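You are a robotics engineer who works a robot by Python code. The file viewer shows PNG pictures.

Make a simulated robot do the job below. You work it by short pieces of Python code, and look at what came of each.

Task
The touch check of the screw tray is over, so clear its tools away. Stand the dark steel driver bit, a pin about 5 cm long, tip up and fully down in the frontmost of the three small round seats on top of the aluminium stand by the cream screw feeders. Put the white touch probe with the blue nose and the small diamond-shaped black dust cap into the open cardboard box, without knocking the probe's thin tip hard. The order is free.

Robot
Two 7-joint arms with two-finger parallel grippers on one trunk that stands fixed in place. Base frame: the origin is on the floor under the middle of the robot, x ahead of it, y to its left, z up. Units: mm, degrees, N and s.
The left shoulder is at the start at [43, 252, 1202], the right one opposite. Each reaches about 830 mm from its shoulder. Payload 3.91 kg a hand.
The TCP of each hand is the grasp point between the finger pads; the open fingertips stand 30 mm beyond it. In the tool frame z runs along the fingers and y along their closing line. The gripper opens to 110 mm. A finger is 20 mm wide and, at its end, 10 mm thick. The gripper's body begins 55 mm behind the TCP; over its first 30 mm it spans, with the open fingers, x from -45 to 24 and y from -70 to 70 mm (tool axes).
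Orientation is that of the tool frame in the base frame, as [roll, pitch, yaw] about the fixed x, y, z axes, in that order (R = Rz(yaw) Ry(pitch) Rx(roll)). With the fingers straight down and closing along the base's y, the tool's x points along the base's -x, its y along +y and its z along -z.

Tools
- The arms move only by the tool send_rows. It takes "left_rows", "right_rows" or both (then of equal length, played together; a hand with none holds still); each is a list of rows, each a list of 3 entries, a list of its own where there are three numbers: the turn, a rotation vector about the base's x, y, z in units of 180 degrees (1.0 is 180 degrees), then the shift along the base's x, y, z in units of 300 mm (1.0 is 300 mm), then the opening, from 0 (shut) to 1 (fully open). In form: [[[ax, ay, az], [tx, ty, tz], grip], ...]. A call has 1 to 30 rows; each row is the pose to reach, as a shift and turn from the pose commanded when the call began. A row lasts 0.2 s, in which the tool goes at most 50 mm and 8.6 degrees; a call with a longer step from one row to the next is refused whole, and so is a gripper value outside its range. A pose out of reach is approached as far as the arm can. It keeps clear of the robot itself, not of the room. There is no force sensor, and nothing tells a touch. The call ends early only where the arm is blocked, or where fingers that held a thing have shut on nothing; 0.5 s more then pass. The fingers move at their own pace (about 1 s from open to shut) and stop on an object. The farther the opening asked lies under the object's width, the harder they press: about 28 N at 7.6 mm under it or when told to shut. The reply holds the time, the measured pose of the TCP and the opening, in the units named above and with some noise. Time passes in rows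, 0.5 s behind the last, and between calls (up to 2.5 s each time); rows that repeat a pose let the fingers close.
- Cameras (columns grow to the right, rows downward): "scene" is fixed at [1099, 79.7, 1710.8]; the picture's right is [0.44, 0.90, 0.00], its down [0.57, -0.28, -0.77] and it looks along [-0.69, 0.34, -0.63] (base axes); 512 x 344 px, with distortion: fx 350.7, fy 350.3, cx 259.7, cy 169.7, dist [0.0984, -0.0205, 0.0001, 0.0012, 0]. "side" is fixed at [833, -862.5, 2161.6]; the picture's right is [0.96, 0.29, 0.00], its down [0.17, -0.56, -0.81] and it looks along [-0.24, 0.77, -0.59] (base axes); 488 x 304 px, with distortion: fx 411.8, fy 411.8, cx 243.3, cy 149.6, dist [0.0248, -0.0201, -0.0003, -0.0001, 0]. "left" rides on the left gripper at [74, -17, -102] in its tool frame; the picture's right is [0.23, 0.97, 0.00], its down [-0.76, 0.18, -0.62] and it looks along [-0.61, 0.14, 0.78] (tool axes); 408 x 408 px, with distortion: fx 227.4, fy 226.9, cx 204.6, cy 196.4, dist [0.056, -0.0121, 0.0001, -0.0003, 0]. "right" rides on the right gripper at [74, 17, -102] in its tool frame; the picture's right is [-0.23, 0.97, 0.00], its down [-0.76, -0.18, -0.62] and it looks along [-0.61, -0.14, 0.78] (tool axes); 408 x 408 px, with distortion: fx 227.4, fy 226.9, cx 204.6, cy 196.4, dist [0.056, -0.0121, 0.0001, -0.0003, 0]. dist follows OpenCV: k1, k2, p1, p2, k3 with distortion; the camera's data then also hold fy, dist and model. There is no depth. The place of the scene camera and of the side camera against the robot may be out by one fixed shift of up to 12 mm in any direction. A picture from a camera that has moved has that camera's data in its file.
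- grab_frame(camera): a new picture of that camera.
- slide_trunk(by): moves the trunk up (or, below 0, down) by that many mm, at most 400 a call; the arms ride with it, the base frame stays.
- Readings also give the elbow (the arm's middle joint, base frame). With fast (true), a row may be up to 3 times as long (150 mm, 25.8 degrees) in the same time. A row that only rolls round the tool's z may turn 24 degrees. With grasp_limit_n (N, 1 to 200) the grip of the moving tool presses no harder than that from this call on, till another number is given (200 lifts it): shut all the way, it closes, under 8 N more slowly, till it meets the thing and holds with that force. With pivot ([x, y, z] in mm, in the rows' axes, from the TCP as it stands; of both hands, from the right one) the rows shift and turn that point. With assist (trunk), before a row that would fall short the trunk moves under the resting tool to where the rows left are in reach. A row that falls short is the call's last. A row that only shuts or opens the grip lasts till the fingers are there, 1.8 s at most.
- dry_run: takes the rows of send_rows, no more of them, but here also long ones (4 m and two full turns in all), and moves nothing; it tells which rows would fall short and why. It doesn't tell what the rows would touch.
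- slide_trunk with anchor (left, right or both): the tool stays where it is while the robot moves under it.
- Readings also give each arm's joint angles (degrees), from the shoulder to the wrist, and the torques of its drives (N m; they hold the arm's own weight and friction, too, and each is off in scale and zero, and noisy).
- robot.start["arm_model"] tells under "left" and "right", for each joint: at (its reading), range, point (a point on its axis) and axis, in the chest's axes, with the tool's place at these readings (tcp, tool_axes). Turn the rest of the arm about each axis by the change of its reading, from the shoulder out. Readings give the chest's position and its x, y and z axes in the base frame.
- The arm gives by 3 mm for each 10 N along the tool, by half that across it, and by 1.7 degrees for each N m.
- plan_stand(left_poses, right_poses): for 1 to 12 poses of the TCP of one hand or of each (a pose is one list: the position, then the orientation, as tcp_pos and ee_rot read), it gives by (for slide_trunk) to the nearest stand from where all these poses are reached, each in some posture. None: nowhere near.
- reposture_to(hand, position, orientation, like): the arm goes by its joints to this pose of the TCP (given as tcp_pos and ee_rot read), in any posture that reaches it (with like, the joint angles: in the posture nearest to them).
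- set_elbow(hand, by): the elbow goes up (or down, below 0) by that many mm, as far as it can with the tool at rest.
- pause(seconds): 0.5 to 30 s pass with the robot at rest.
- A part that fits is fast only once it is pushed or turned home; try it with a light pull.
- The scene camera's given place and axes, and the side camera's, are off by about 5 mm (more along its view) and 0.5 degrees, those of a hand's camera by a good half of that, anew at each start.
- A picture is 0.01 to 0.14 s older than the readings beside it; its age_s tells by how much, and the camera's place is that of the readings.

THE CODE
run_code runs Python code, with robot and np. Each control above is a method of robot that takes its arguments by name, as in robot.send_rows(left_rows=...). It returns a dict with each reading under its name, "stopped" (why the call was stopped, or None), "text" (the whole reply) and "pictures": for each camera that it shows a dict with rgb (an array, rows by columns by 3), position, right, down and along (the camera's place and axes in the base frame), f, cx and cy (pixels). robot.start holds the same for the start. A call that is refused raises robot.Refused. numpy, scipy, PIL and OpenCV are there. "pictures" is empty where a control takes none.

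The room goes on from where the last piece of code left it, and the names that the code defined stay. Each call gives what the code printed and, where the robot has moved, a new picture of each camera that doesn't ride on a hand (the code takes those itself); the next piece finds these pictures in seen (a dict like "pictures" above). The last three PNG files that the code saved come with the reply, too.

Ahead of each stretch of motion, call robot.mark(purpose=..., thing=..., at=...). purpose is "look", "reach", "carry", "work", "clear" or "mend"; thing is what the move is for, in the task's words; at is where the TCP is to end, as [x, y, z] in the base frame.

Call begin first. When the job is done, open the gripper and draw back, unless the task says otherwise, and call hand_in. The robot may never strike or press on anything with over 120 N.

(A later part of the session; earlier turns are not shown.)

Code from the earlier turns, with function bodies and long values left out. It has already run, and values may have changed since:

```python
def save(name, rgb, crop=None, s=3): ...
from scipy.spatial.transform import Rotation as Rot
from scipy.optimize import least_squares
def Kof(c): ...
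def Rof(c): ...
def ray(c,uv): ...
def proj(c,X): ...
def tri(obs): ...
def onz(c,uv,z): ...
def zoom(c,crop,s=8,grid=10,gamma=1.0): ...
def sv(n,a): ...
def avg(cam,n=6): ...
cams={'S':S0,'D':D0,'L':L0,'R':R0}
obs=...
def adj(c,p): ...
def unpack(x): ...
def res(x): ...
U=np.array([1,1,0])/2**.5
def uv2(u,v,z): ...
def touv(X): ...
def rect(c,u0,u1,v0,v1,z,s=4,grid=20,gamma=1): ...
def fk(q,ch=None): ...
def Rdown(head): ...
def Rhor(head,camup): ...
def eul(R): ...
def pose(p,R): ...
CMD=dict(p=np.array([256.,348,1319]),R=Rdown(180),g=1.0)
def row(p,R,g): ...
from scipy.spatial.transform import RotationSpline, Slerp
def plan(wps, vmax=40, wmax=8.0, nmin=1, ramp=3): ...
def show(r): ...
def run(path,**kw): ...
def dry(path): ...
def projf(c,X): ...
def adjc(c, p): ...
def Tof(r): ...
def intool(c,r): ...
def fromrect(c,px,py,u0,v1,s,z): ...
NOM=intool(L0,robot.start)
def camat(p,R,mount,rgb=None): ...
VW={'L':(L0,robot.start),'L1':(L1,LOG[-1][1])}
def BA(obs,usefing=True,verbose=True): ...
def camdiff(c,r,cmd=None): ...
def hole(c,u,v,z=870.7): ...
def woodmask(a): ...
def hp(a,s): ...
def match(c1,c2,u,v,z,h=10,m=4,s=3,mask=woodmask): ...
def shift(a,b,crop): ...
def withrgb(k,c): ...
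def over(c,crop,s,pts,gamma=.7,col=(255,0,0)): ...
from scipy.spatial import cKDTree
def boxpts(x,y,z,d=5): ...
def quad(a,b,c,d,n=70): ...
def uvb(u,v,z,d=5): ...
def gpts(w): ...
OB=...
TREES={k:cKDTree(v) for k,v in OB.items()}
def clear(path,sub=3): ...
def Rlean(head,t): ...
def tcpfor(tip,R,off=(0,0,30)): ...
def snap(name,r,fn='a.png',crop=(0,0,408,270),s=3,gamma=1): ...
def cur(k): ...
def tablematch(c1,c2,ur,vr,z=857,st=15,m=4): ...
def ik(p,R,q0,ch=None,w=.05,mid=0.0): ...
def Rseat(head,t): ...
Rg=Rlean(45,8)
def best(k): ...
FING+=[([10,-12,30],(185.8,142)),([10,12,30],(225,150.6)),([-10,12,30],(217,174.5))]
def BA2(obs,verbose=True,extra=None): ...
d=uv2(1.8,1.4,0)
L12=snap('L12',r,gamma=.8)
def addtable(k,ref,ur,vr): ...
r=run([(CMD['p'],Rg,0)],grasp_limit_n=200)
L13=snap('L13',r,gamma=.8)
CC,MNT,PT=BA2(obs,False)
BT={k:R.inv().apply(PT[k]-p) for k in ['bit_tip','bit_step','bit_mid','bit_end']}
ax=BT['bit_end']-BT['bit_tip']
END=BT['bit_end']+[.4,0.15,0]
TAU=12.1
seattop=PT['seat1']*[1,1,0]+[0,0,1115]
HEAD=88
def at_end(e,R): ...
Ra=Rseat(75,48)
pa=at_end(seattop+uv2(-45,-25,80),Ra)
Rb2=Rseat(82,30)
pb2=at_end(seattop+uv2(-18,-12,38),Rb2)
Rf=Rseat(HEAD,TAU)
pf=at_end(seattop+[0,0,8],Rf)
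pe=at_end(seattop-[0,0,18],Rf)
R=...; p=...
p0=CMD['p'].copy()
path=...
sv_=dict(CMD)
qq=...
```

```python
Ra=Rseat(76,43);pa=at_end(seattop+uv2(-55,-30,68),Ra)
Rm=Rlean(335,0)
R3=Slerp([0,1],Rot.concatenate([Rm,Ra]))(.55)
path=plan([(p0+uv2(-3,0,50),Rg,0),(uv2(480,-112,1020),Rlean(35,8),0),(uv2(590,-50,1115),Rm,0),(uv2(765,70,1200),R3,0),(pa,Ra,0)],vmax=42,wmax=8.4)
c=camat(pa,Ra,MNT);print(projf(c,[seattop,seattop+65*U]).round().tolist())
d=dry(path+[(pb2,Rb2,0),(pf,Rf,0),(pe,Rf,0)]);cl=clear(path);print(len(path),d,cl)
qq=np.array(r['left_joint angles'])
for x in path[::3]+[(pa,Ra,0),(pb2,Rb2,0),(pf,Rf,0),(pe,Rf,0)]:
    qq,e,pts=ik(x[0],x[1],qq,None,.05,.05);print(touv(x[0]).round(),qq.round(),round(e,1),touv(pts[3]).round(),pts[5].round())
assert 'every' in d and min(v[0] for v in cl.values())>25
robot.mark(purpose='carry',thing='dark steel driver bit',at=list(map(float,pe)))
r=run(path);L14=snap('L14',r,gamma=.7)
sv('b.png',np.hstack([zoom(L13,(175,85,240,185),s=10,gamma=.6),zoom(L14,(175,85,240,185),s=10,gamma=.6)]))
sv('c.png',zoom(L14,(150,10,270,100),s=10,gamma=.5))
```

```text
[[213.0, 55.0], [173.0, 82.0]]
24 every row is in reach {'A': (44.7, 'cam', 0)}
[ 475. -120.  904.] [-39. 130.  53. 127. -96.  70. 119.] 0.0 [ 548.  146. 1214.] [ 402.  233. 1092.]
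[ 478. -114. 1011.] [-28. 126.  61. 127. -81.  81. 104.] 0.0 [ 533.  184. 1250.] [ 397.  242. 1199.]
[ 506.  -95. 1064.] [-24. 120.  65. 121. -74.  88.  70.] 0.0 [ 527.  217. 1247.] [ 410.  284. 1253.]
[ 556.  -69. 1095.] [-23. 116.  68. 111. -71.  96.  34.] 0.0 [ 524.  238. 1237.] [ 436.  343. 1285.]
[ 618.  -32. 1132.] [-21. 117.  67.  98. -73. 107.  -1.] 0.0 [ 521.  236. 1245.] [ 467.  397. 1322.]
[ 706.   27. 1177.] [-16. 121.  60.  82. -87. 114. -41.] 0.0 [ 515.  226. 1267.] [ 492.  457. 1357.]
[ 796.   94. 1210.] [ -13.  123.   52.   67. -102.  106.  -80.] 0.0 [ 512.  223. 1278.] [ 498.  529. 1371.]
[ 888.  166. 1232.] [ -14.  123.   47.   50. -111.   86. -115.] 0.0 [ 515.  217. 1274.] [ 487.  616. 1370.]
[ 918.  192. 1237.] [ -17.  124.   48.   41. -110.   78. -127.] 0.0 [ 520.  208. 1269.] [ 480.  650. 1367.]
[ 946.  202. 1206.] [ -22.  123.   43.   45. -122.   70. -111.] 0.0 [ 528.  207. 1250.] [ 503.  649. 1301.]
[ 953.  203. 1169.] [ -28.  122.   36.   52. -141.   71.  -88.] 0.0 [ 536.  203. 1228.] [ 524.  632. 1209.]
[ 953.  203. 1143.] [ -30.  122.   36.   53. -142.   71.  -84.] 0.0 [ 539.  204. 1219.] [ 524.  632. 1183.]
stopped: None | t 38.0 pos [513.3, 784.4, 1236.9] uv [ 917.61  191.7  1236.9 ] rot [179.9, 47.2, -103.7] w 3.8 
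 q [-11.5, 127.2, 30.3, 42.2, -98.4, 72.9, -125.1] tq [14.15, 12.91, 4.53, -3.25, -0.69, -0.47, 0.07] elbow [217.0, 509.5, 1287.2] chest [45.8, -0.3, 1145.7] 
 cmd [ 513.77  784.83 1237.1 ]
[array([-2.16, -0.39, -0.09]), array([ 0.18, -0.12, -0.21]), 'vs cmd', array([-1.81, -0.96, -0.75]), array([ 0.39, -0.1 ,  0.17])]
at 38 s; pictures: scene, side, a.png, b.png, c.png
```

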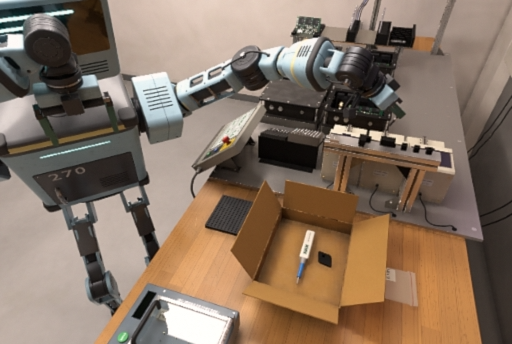

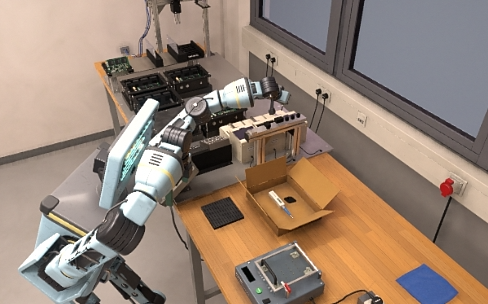

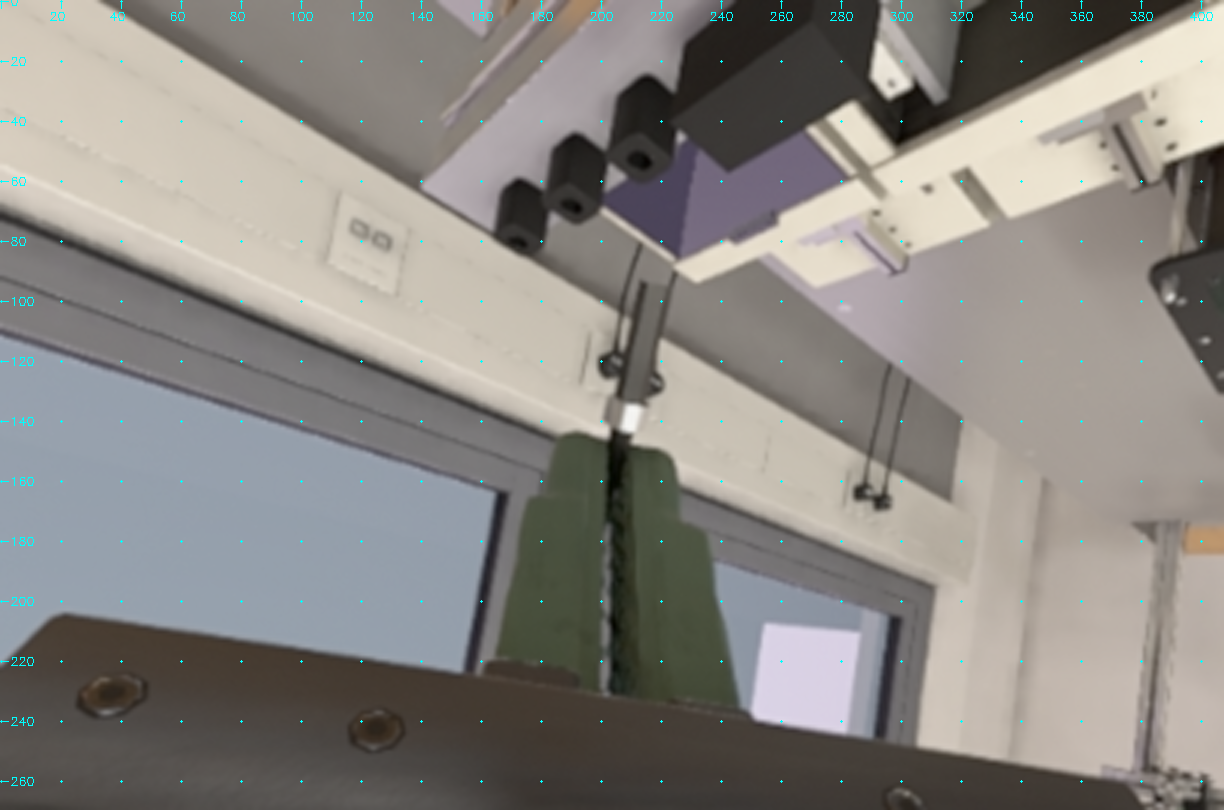

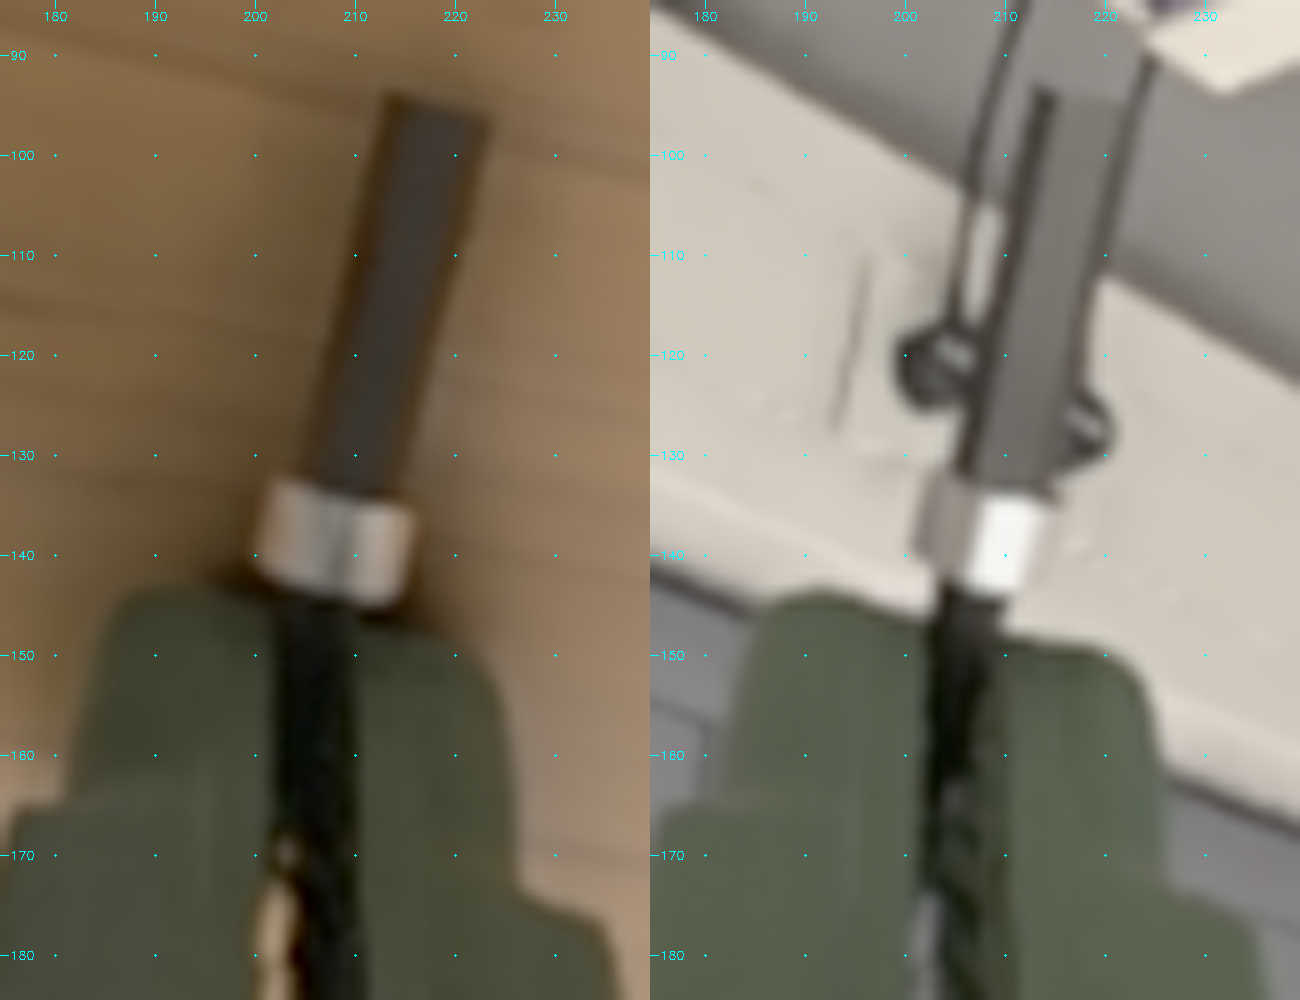

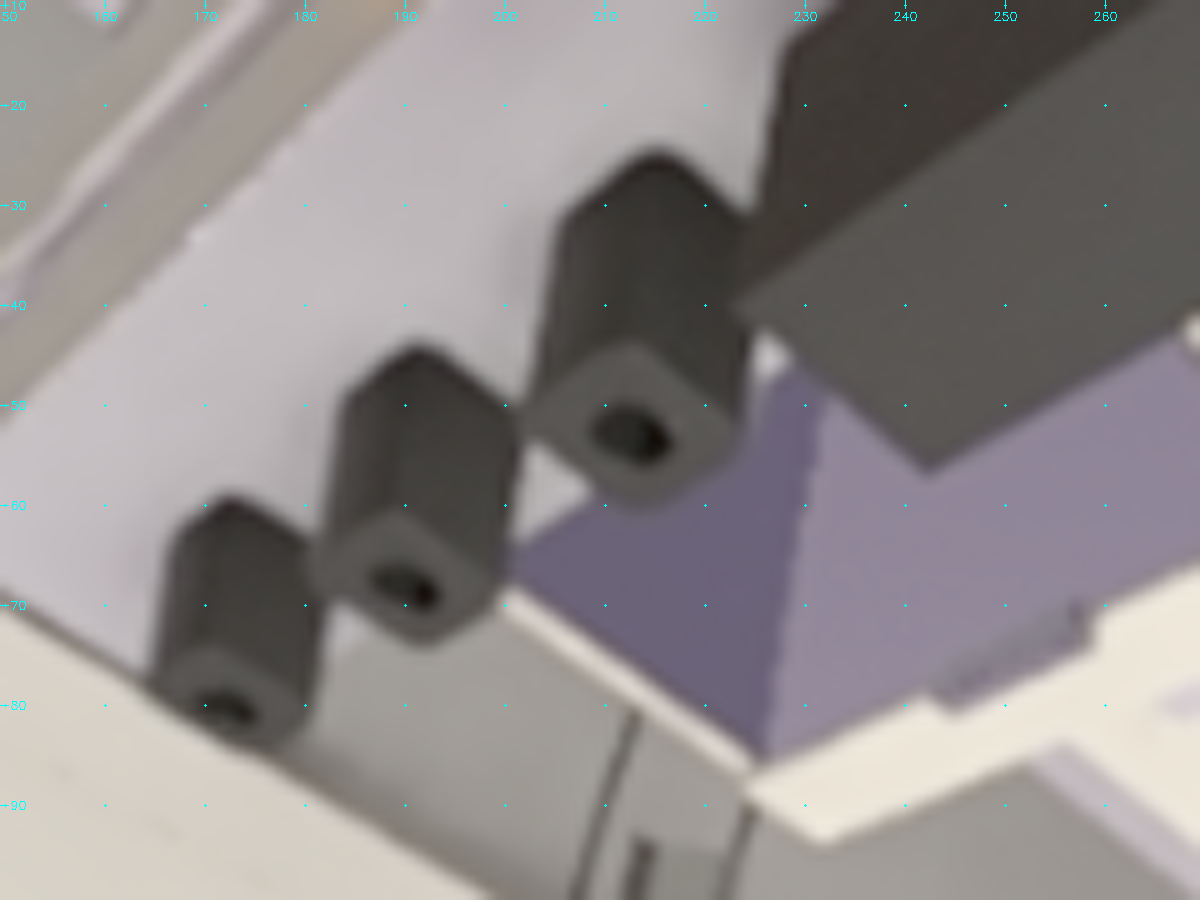

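```python
L14=avg('left',24);VW['L14']=(L14,r);c14=cur('L14')
S14=withrgb('S',avg('scene',16));D14=withrgb('D',avg('side',16))
sv('a.png',rect(c14,930,1060,190,255,1117,s=10,gamma=.5,grid=5))
sv('b.png',zoom(L14,(220,0,408,130),s=7,gamma=.9))
sv('c.png',zoom(L14,(90,0,230,130),s=8,gamma=.9))
```

```text
at 38 s; pictures: a.png, b.png, c.png
```

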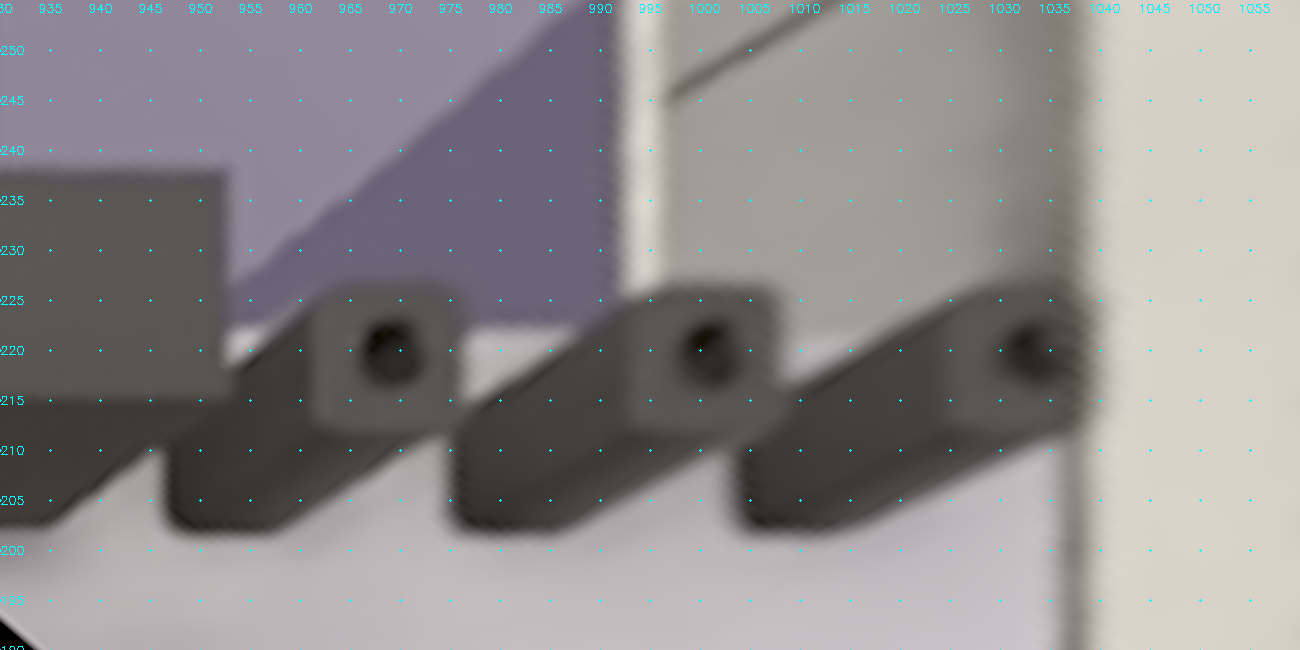

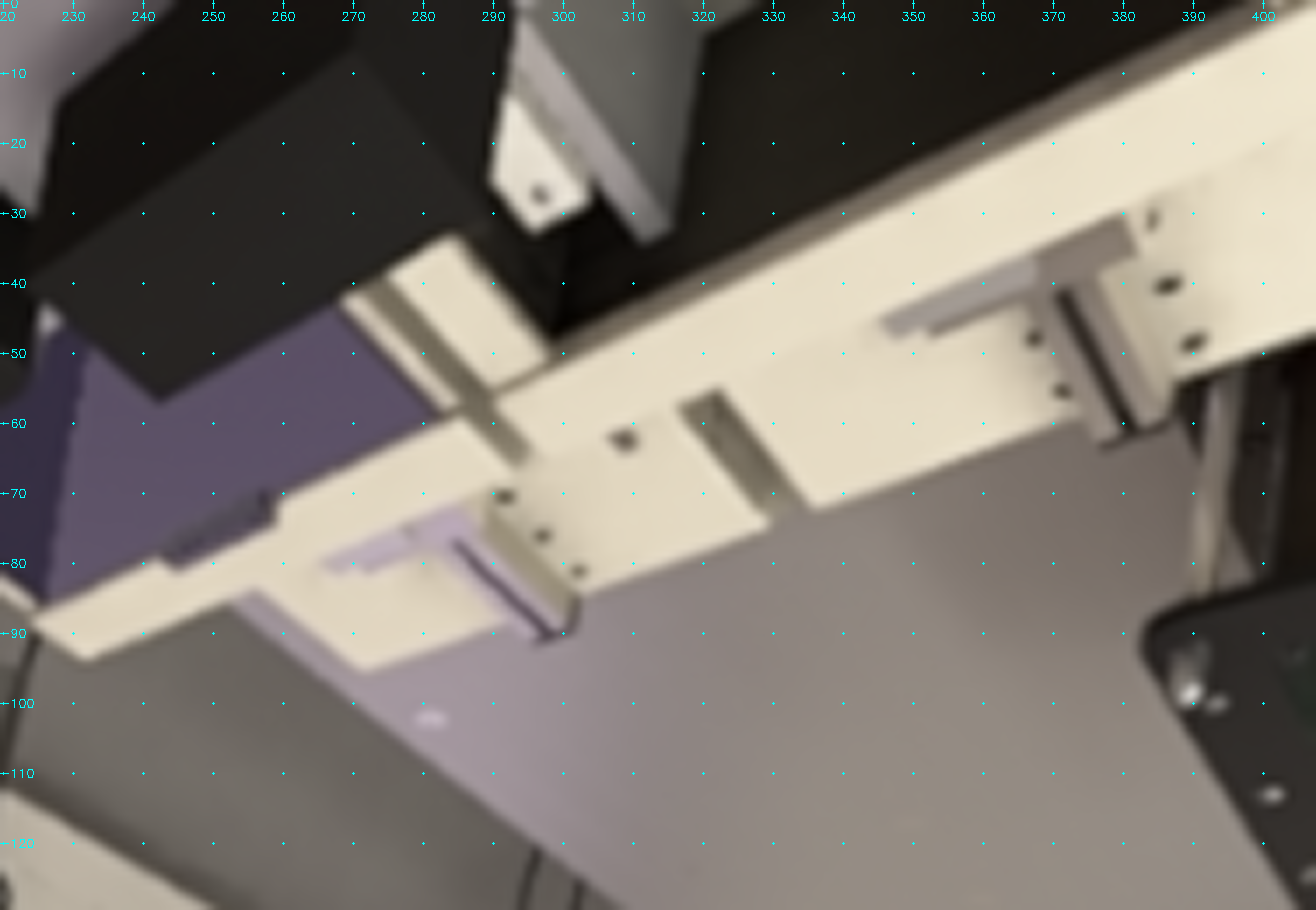

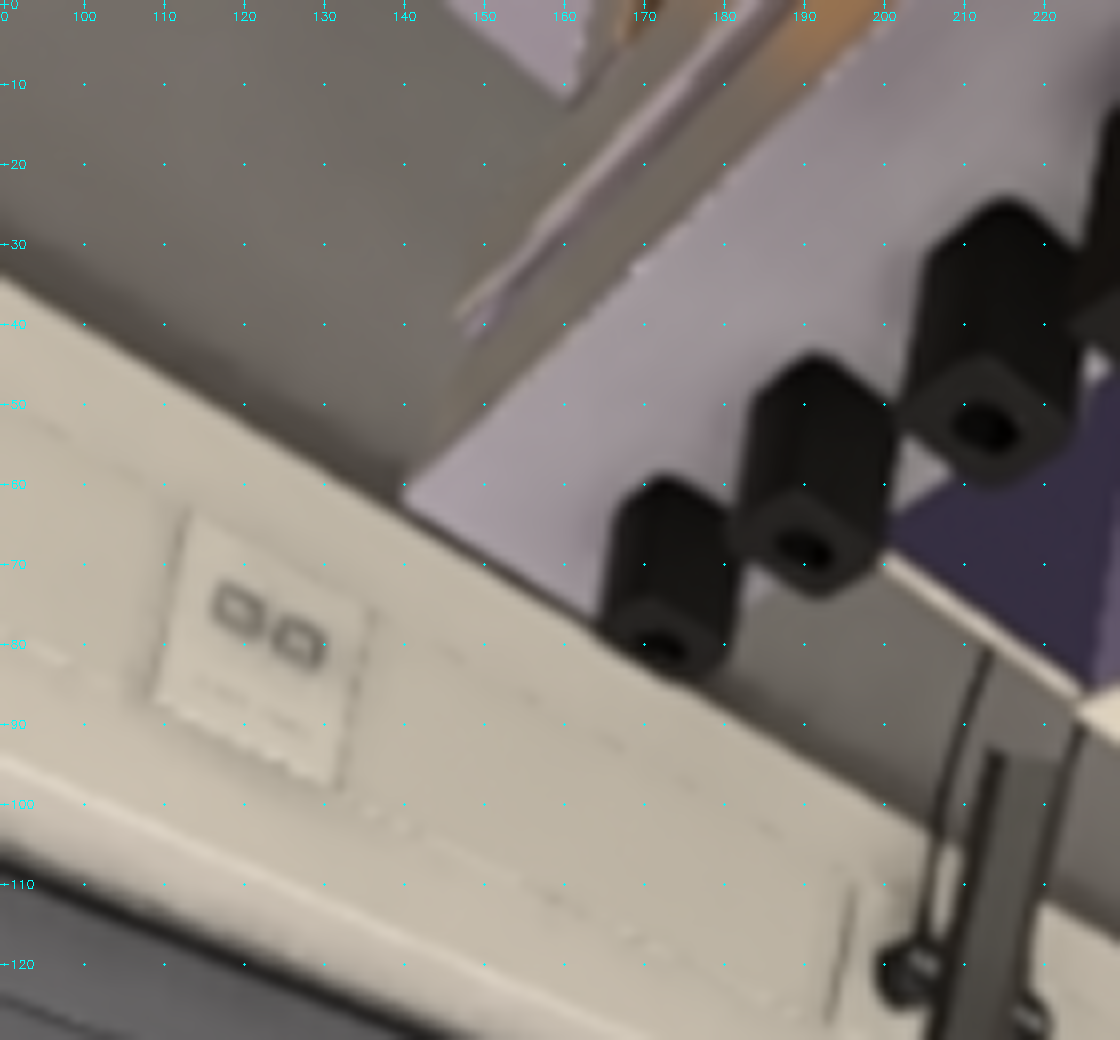

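```python
seattop=uv2(971.2,221,1115)
Rb2=Rseat(82,28);pb2=at_end(seattop+uv2(-18,-12,28),Rb2)
path=plan([(pb2,Rb2,0)],vmax=22,wmax=6,ramp=2);d=dry(path);cl=clear(path);print(len(path),d,cl);assert 'every' in d
r=run(path);L15=snap('L15',r,gamma=.7)
L15=avg('left',24);VW['L15']=(L15,r);c15=cur('L15')
S15=withrgb('S',avg('scene',16));D15=withrgb('D',avg('side',16))
sv('b.png',zoom(L15,(220,0,408,150),s=7,gamma=.8))
sv('c.png',zoom(L15,(90,0,240,130),s=8,gamma=.7))
```

```text
4 every row is in reach {'blocks': (50.3, 'fing', 3)}
stopped: None | t 39.1 pos [523.8, 807.6, 1194.9] uv [ 941.44  200.68 1194.9 ] rot [179.9, 62.3, -98.4] w 3.8 
 q [-14.2, 126.0, 21.5, 51.5, -114.0, 64.8, -102.4] tq [14.72, 13.38, 4.98, -4.23, -0.83, -0.16, 0.03] elbow [221.1, 515.4, 1272.4] chest [45.7, -0.4, 1145.7] 
 cmd [ 524.61  807.78 1195.23]
[array([ 0.92, -0.95, -1.68]), array([ 0.08, -0.01,  0.1 ]), 'vs cmd', array([-0.58, -1.03, -2.68]), array([ 0.38, -0.01, -0.21])]
at 39 s; pictures: scene, side, a.png, b.png, c.png
```

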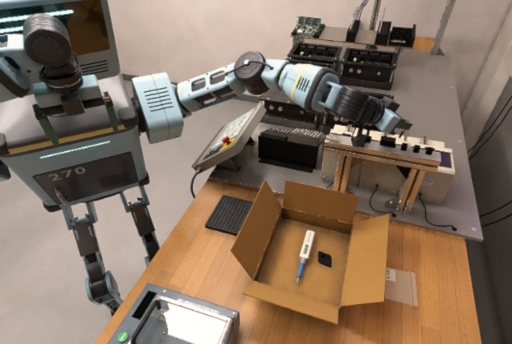

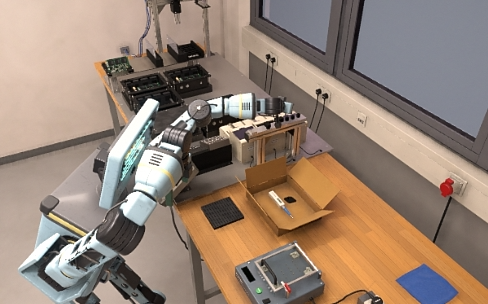

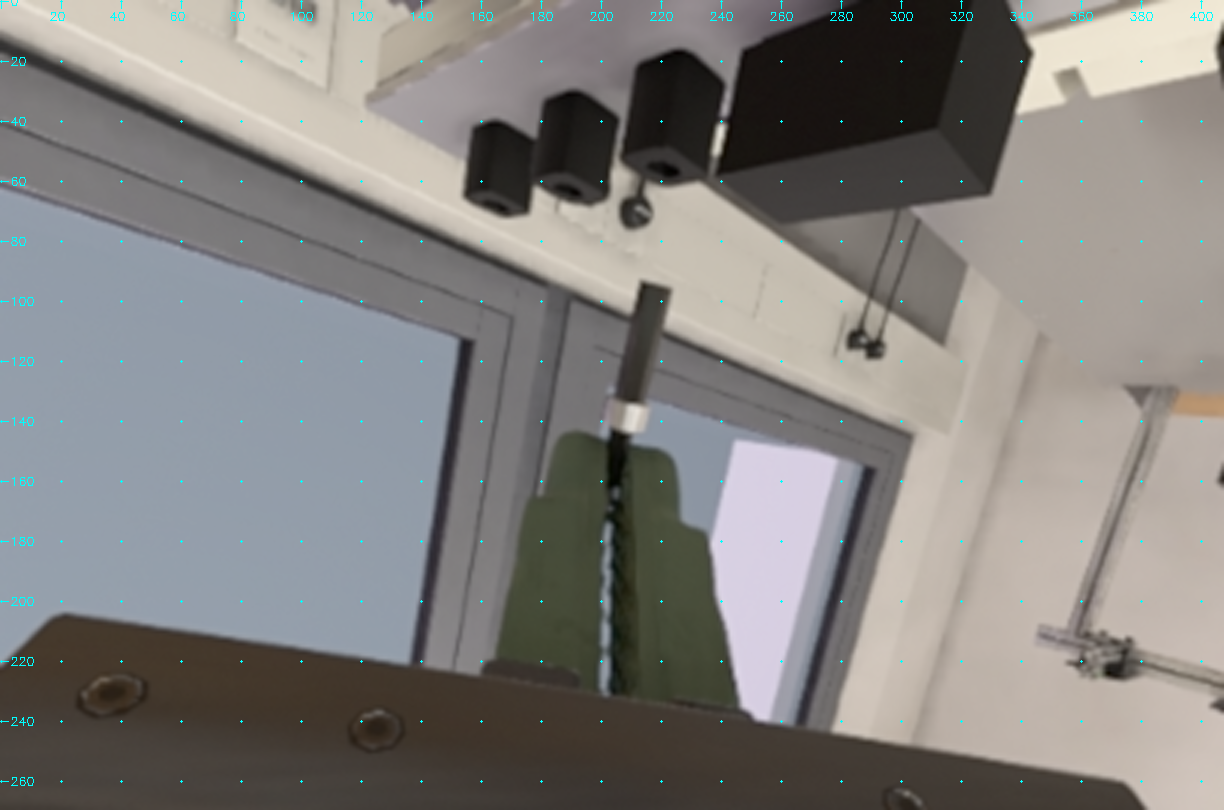

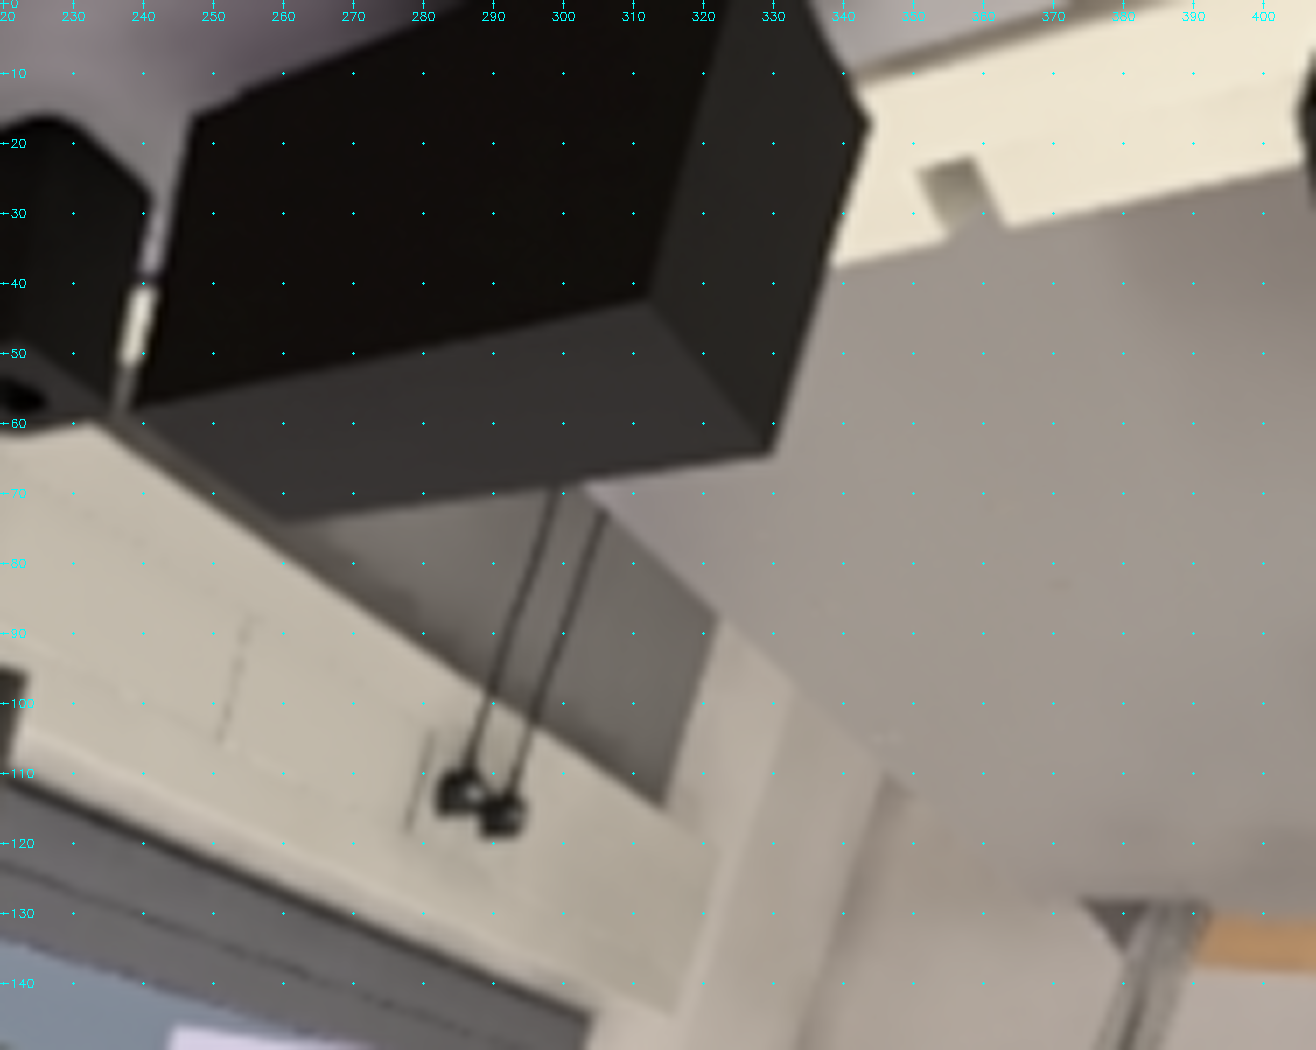

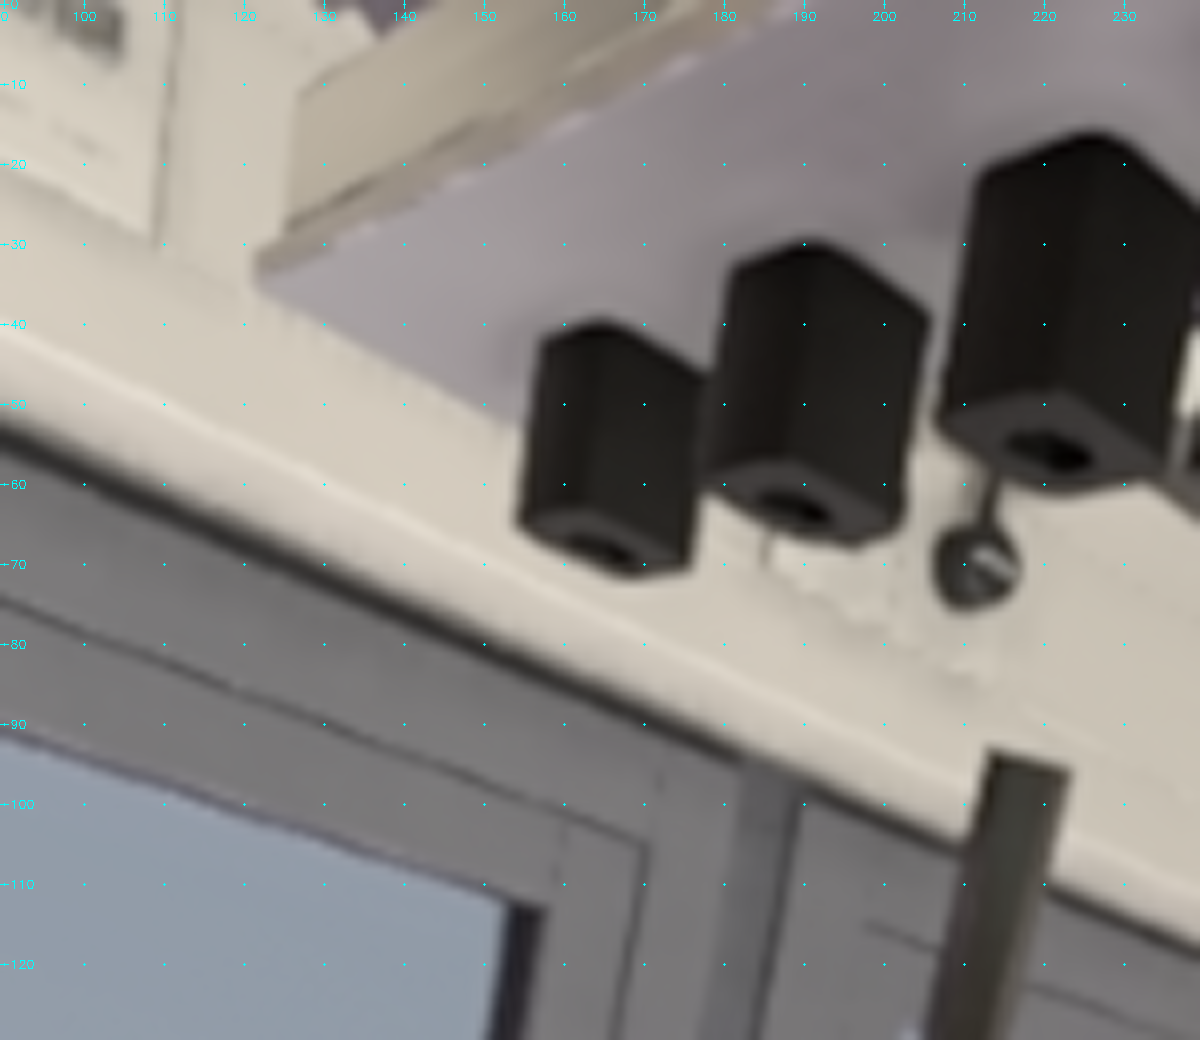

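```python
new={
'hole1':dict(L14=(212.5,53.0),L15=(220.5,56.0)),
'hole2':dict(L14=(189.9,68.0),L15=(188.5,63.1)),
'hole3':dict(L14=(172.0,80.3),L15=(164.6,68.3)),
'b_ff':dict(L14=(242.4,57.0),L15=(260,74.4)),
'b_fn':dict(L14=(223.0,39.8),L15=(238.4,58.0)),
'b_nn':dict(L14=(270,6.3),L15=(312.3,42.3)),
'b_nf':dict(L14=(290,30.5),L15=(330,64.5)),
'b_fnb':dict(L14=(227.8,14.2),L15=(247,16.4)),
'f_plug1':dict(L14=(203.2,121.2),L15=(211.4,70.5),D=(324.8,95.6)),
'f_plug2':dict(L14=(287.2,163.8),L15=(285.1,112.6),D=(272.8,59.8)),
'f_plug3':dict(L14=(293.3,166.8),L15=(291.1,116),D=(267.6,56.3)),
'f_win':dict(L14=(165.3,163.2),L15=(153.2,112)),
'f_win2':dict(L14=(254.3,207),L15=(244.3,146)),
'f_win3':dict(L14=(311,195),L15=(304,144.3)),
'fd1':dict(L14=(335.6,72.4),L15=(363.2,32.1)),
'fd2':dict(L14=(322.3,55),L15=(358.5,21.6)),
}
obs.update(new);obs['standc'].update(L14=(139.4,61.8),L15=(121.3,34.4))
CC,MNT,PT=BA2(obs)
for k in list(new)+['standc','seat1','seat2','seat3']: print(k,touv(PT[k]),[np.round(projf(CC[c],PT[k])[0]-uv,1) for c,uv in obs[k].items()])
p,R=CC['L12']['tcp'];BT={k:R.inv().apply(PT[k]-p) for k in ['bit_tip','bit_step','bit_mid','bit_end']};print(BT,MNT['position'])
z=PT['hole1'][2]
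sv('a.png',np.vstack([rect(CC[k],945,1055,200,240,z,s=12,gamma=.45,grid=5) for k in ['L14','L15']]))
```

```text
cost 334.3307900037046 1005 530
[[-1.5   1.79 -1.14  0.51 -0.36 -0.4 ]
 [ 0.28 -0.27  0.07  0.11  0.25 -0.18]
 [-0.1  -0.06 -0.32 -0.12  0.26 -0.21]
 [-0.58  1.57  1.23 -0.03 -0.29  0.08]] [-1.23  1.53 -1.08]
L [ 0.1  -0.19  0.02  0.17 -0.04 -0.07] 0.53
L1 [-0.33 -0.12 -0.04 -0.   -0.02  0.1 ] 0.09
L2 [ 0.44  0.49  0.34  0.08  0.   -0.1 ] 0.07
L3 [ 0.19  0.11  0.06  0.03 -0.02 -0.04] 0.03
L5 [ 0.5  -0.24  0.58 -0.05  0.02 -0.03] 0.12
L7 [-0.09 -0.23  0.24  0.01  0.01 -0.01] 0.12
L8 [ 0.66 -0.48 -0.47 -0.03 -0.06  0.04] 0.04
L9 [ 0.21  0.32 -0.56  0.04  0.01 -0.02] 0.05
L11 [ 0.57  0.3  -0.51  0.    0.01  0.  ] 0.07
L12 [-0.09  0.49 -0.41  0.02 -0.03  0.02] 0.06
L14 [-0.29  0.3  -0.22 -0.   -0.03  0.1 ] 0.92
L15 [ 0.37 -0.34  0.37  0.02  0.02 -0.13] 1.91
planes 856.0663479758928 867.4908131033329 fing [-0.41  0.62  1.87]
[[-0.06  0.    0.04 -0.28  0.28 -0.27 -0.4   0.34 -0.06  0.17]
 [ 0.2  -0.3   0.04 -0.37 -0.53  0.44  0.43  0.18 -0.13  0.39]]
hole1 [ 971.14  221.19 1115.07] [array([-0., -0.]), array([0., 0.])]
hole2 [1003.34  220.83 1115.15] [array([-0.2,  0. ]), array([ 0.1, -0. ])]
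hole3 [1036.99  221.7  1114.54] [array([-0., -0.]), array([0., 0.])]
b_ff [ 944.41  230.72 1125.08] [array([-0.1,  0. ]), array([ 0.1, -0. ])]
b_fn [ 944.43  209.69 1124.78] [array([ 0.3, -0.1]), array([-0.2,  0. ])]
b_nn [ 905.51  209.53 1125.03] [array([ 0.1, -0.1]), array([-0.1,  0. ])]
b_nf [ 905.86  231.69 1124.7 ] [array([-0.6,  0.2]), array([ 0.4, -0.1])]
b_fnb [ 944.42  209.74 1105.74] [array([-0.1, -0. ]), array([0.1, 0. ])]
f_plug1 [1551.61  664.59  874.72] [array([4.2, 2.1]), array([-9.6, -5.4]), array([-2.6, -0.9])]
f_plug2 [1566.94 1309.26  866.03] [array([-0.4, -0.1]), array([0. , 0.1]), array([-0.3,  0.1])]
f_plug3 [1570.42 1387.95  863.95] [array([-0.2,  0.1]), array([0.1, 0. ]), array([-0. ,  0.1])]
f_win [1681.3   576.86 1059.18] [array([-0.1, -0.1]), array([0.2, 0. ])]
f_win2 [16462.56 20068.8   -565.  ] [array([-0.2, -0.1]), array([0.5, 0.1])]
f_win3 [1696.06 1915.9   946.65] [array([-0.1, -0. ]), array([0.3, 0.1])]
fd1 [1000.29  509.92  963.26] [array([-0.1,  0. ]), array([0.1, 0. ])]
fd2 [ 964.85  392.74 1015.24] [array([ 1.8, -1.6]), array([-0.9,  0.3])]
standc [1070.97  196.8  1094.56] [array([-0.1,  0.1]), array([0.1, 0.1]), array([0.6, 0.2]), array([-0.3, -0.1])]
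seat1 [ 973.03  221.86 1107.19] [array([ 0. , -0.1]), array([0.2, 0. ])]
seat2 [1005.73  221.93 1106.6 ] [array([-0. ,  0.1]), array([ 0.2, -0.2])]
seat3 [1038.69  221.67 1105.9 ] [array([-0. ,  0.1]), array([ 0.2, -0.2])]
{'bit_tip': array([-11.51,   0.08,  26.2 ]), 'bit_step': array([ 0.28,  0.16, 28.2 ]), 'bit_mid': array([14.99,  0.27, 31.18]), 'bit_end': array([39.1 ,  0.19, 37.06])} [  73.42  -15.43 -100.77]
at 39 s; pictures: a.png
```

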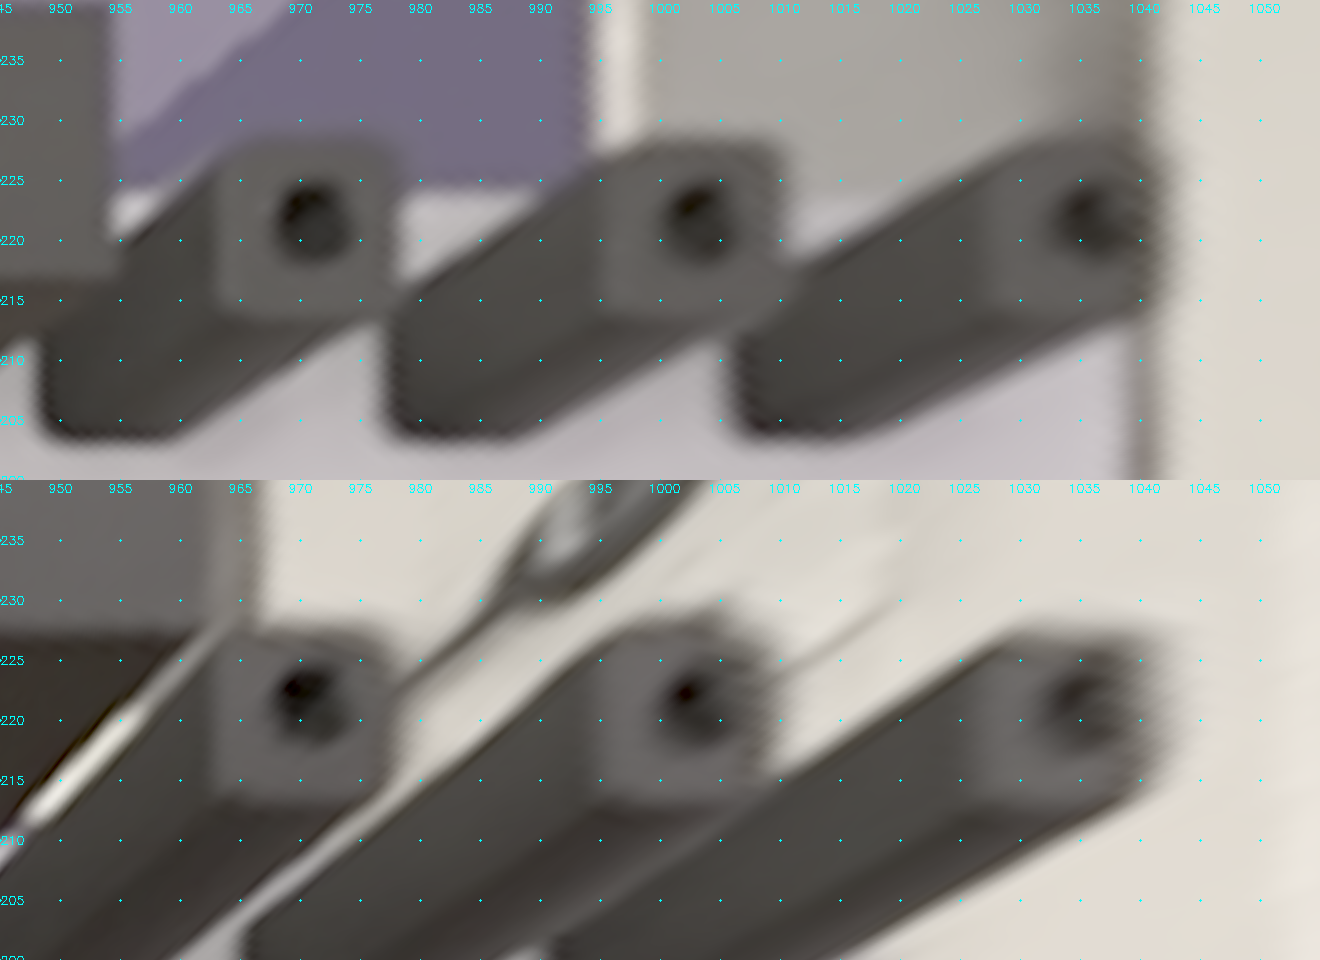

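```python
import inspect
obs['f_plug1']['L14']=(216.4,127.3)
for k in ['fd2','f_win2']: del obs[k]
# hold the pads' ends at the stated 30 mm
def BA3(obs,verbose=True,extra=None,fz=(-.5,.4)):
    names=list(obs);vs=[k for k in VW if any(k in o for o in obs.values())]
    B={k:best(k) for k in vs}
    X0=np.array([PT[k] if k in PT and k!='f_plug1' else tri([(CC[c] if c in 'SDR' else camat(*B[c],MNT),uv) for c,uv in obs[k].items()])[0] for k in names])
    it=[i for i,k in enumerate(names) if k[0]=='t' and k[1].isdigit()];ig=[i for i,k in enumerate(names) if k[0]=='g']
    n1=27+6*len(vs);n0=n1+5
    idx={c:[i for i,k in enumerate(names) if c in obs[k]] for c in list('SDR')+vs}
    UV={c:np.array([obs[names[i]][c] for i in idx[c]]) for c in idx}
    FP=np.array([f[0] for f in FING],float);FU=np.array([f[1] for f in FING])
    def unpack(x):
        cc={}
        for i,k in enumerate('SDR'):
            p=x[6*i:6*i+6].copy()
            if k in 'SD': p[:3]+=x[24:27]
            cc[k]=adj(cams[k],p)
        m=adj(NOM,x[18:24])
        for i,k in enumerate(vs):
            p,R=B[k];e=x[27+6*i:33+6*i];p=p+e[:3];R=Rot.from_rotvec(np.radians(e[3:]))*R
            cc[k]=camat(p,R,m,VW[k][0]['rgb']);cc[k]['tcp']=(p,R)
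        return cc,m
    cache={}
    def fres(x,m): return projf(m,FP+np.sign(FP)*x[n1+2:n1+5])-FU
    def res(x):
        key=x[:n1].tobytes()
        if cache.get('k')!=key: cache['k']=key;cache['v']=unpack(x)
        cc,m=cache['v'];X=x[n0:].reshape(-1,3);r=[]
        for c in idx:
            if idx[c]: r.append(((projf(cc[c],X[idx[c]])-UV[c])/(0.35 if c in ('S','D','R','L') else .25)).ravel())
        for i,s in enumerate([1,1,.55,.55]): r+=[x[6*i:6*i+3]/(4*s),x[6*i+3:6*i+6]/(.4*s)]
        r.append(x[24:27]/5);r.append((x[27:n1].reshape(-1,6)/[.45,.45,.45,.1,.1,.1]).ravel())
        r+=[(X[it,2]-856-x[n1])/.1,(X[ig,2]-868-x[n1+1])/.1,(x[n1+2:n1+5]-[0,0,fz[0]])/[1,1,fz[1]],(fres(x,m)/.4).ravel()]
        if extra: r.append(extra(dict(zip(names,X))))
        return np.concatenate(r)
    sol=least_squares(res,np.r_[np.zeros(n0),X0.ravel()],loss='soft_l1',f_scale=2,max_nfev=40,x_scale='jac')
    cc,m=unpack(sol.x);X=sol.x[n0:].reshape(-1,3)
    if verbose:
        print('cost',sol.cost,len(sol.fun),len(sol.x),sol.nfev);print(sol.x[:24].reshape(4,6),sol.x[24:27])
        for k,e in zip(vs,sol.x[27:n1].reshape(-1,6)): print(k,e,np.sqrt(np.mean((projf(cc[k],X[idx[k]])-UV[k])**2)).round(2))
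        print('planes',856+sol.x[n1],868+sol.x[n1+1],'fing',sol.x[n1+2:n0]);print(fres(sol.x,m).T)
    return cc,m,dict(zip(names,X))
def extra(P):
    h1,h2,h3=P['hole1'],P['hole2'],P['hole3']
    return np.r_[(h1+h3-2*h2)/.05,(h1[2]-h3[2])/.05,(P['b_ff']+P['b_nn']-P['b_fn']-P['b_nf'])/.05,(P['b_ff'][2]-P['b_fn'][2])/.05,(P['b_nn'][2]-P['b_fn'][2])/.05,(P['b_fn']-P['b_fnb'])[:2]/.05]
CC,MNT,PT=BA3(obs,extra=extra)
for k in obs:
    e={c:np.round(projf(CC[c],PT[k])[0]-uv,1) for c,uv in obs[k].items()}
    if max(np.abs(x).max() for x in e.values())>1.0: print('bad',k,e)
for k in ['hole1','hole2','hole3','b_fn','standc','seat1','seat3']: print(k,touv(PT[k]))
p,R=CC['L12']['tcp'];BT={k:R.inv().apply(PT[k]-p) for k in ['bit_tip','bit_step','bit_mid','bit_end']};print(BT,MNT['position'])
print('block1',touv(tri([(CC['S'],(360.2,134)),(CC['L'],(391.5,236))])[0]),touv(tri([(CC['S'],(364.8,141)),(CC['L'],(373.7,247.3))])[0]))
def endpt(uv):
    o,d=ray(MNT,uv);return o+d*np.linalg.norm(BT['bit_end']-o)
END=endpt((218.2,94.4));print(END)
Rh=Rseat(82,23);ph=at_end(PT['hole1']+[0,0,5.5],Rh)
OB['blocks']=np.r_[uvb((850,872),(198,246),(1099,1126),2),uvb((905,945),(209,232),(1099,1126),2)];TREES['blocks']=cKDTree(OB['blocks'])
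path=plan([(ph,Rh,0)],vmax=12,wmax=4,ramp=2);d=dry(path);cl=clear(path);print(len(path),d,cl,touv(ph));assert 'every' in d and np.linalg.norm(PT['hole1']-seattop)<5
r=run(path);L16=avg('left',24);VW['L16']=(L16,r);r['cmd']=dict(CMD);c16=cur('L16')
S16=withrgb('S',avg('scene',24));D16=withrgb('D',avg('side',16))
sv('a.png',zoom(L16,(220,0,408,150),s=7,gamma=.7))
sv('b.png',zoom(L16,(90,20,250,155),s=8,gamma=.7))
sv('c.png',np.hstack([zoom(S16,(380,115,425,160),s=16,gamma=.6),zoom(D16,(270,95,300,125),s=24,gamma=.6)]))
```

```text
cost 176.36961954176132 1008 524 39
[[-3.37  6.23  1.18  0.16 -0.38 -0.17]
 [ 2.75 -1.86 -2.36  0.16  0.38 -0.11]
 [-0.66 -0.25 -0.77 -0.07  0.13 -0.09]
 [-0.74  1.58 -1.29 -0.   -0.21  0.03]] [-0.79  5.55 -1.74]
L [ 0.14 -0.04  0.02  0.12 -0.06 -0.01] 0.51
L1 [-0.9  -0.38 -0.1  -0.07  0.04  0.09] 0.09
L2 [-0.11  0.1   0.42  0.02  0.04 -0.1 ] 0.07
L3 [-0.05 -0.03 -0.02 -0.    0.    0.01] 0.01
L5 [ 0.46 -0.15  0.82 -0.01  0.03 -0.04] 0.12
L7 [-0.23 -0.14  0.34  0.02  0.03 -0.02] 0.12
L8 [ 0.53 -0.37 -0.31 -0.02 -0.04  0.03] 0.04
L9 [ 0.07  0.45 -0.37  0.02  0.02 -0.02] 0.05
L11 [ 0.3   0.22 -0.29 -0.02  0.03  0.01] 0.07
L12 [-0.36  0.42 -0.16  0.01 -0.    0.03] 0.07
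L14 [-0.29  0.17 -0.32 -0.05  0.01  0.01] 0.21
L15 [ 0.32 -0.25  0.23 -0.09 -0.07 -0.13] 0.14
planes 858.8312801539281 870.3557541570366 fing [-0.42  0.66 -0.42]
[[-0.04 -0.03 -0.03 -0.34  0.25 -0.29 -0.43  0.28 -0.06  0.17]
 [ 0.08 -0.45  0.11 -0.33 -0.5   0.43  0.36  0.14 -0.12  0.37]]
bad flapA1 {'S': array([ 1.7, -0.2]), 'D': array([-0.4,  0.1]), 'L': array([-0.4, -0.1])}
bad g0_4 {'L1': array([0. , 0.1]), 'L2': array([0. , 0.1]), 'L': array([-2.9,  1.6])}
bad f_plug1 {'L14': array([-0.3,  0.2]), 'L15': array([ 0.1, -0.5]), 'D': array([-5.6, -3.8])}
hole1 [ 970.75  220.87 1115.21]
hole2 [1003.39  220.74 1115.21]
hole3 [1036.02  220.62 1115.21]
b_fn [ 943.78  209.29 1125.15]
standc [1068.34  194.98 1095.96]
seat1 [ 970.95  221.99 1107.13]
seat3 [1036.18  221.71 1106.02]
{'bit_tip': array([-11.4 ,   0.1 ,  23.72]), 'bit_step': array([ 0.36,  0.17, 25.73]), 'bit_mid': array([15.06,  0.26, 28.72]), 'bit_end': array([39.17,  0.15, 34.54])} [  73.26  -15.42 -103.29]
block1 [ 845.84  231.4  1117.19] [ 862.76  197.43 1118.44]
[39.8   0.15 34.69]
4 every row is in reach {'blocks': (31.4, 'fing', 3), 'stand': (51.0, 'fing', 3)} [ 957.76  210.9  1170.9 ]
stopped: None | t 40.4 pos [526.8, 827.0, 1171.4] uv [ 957.28  212.27 1171.4 ] rot [179.6, 67.0, -98.5] w 3.8 
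 q [-18.2, 125.5, 19.4, 50.6, -118.3, 60.1, -96.5] tq [13.89, 11.86, 4.97, -5.15, -0.74, -0.18, -0.01] elbow [225.2, 514.7, 1259.3] chest [45.7, -0.5, 1145.7] 
 cmd [ 528.11  826.37 1170.9 ]
at 40 s; pictures: scene, side, a.png, b.png, c.png
```

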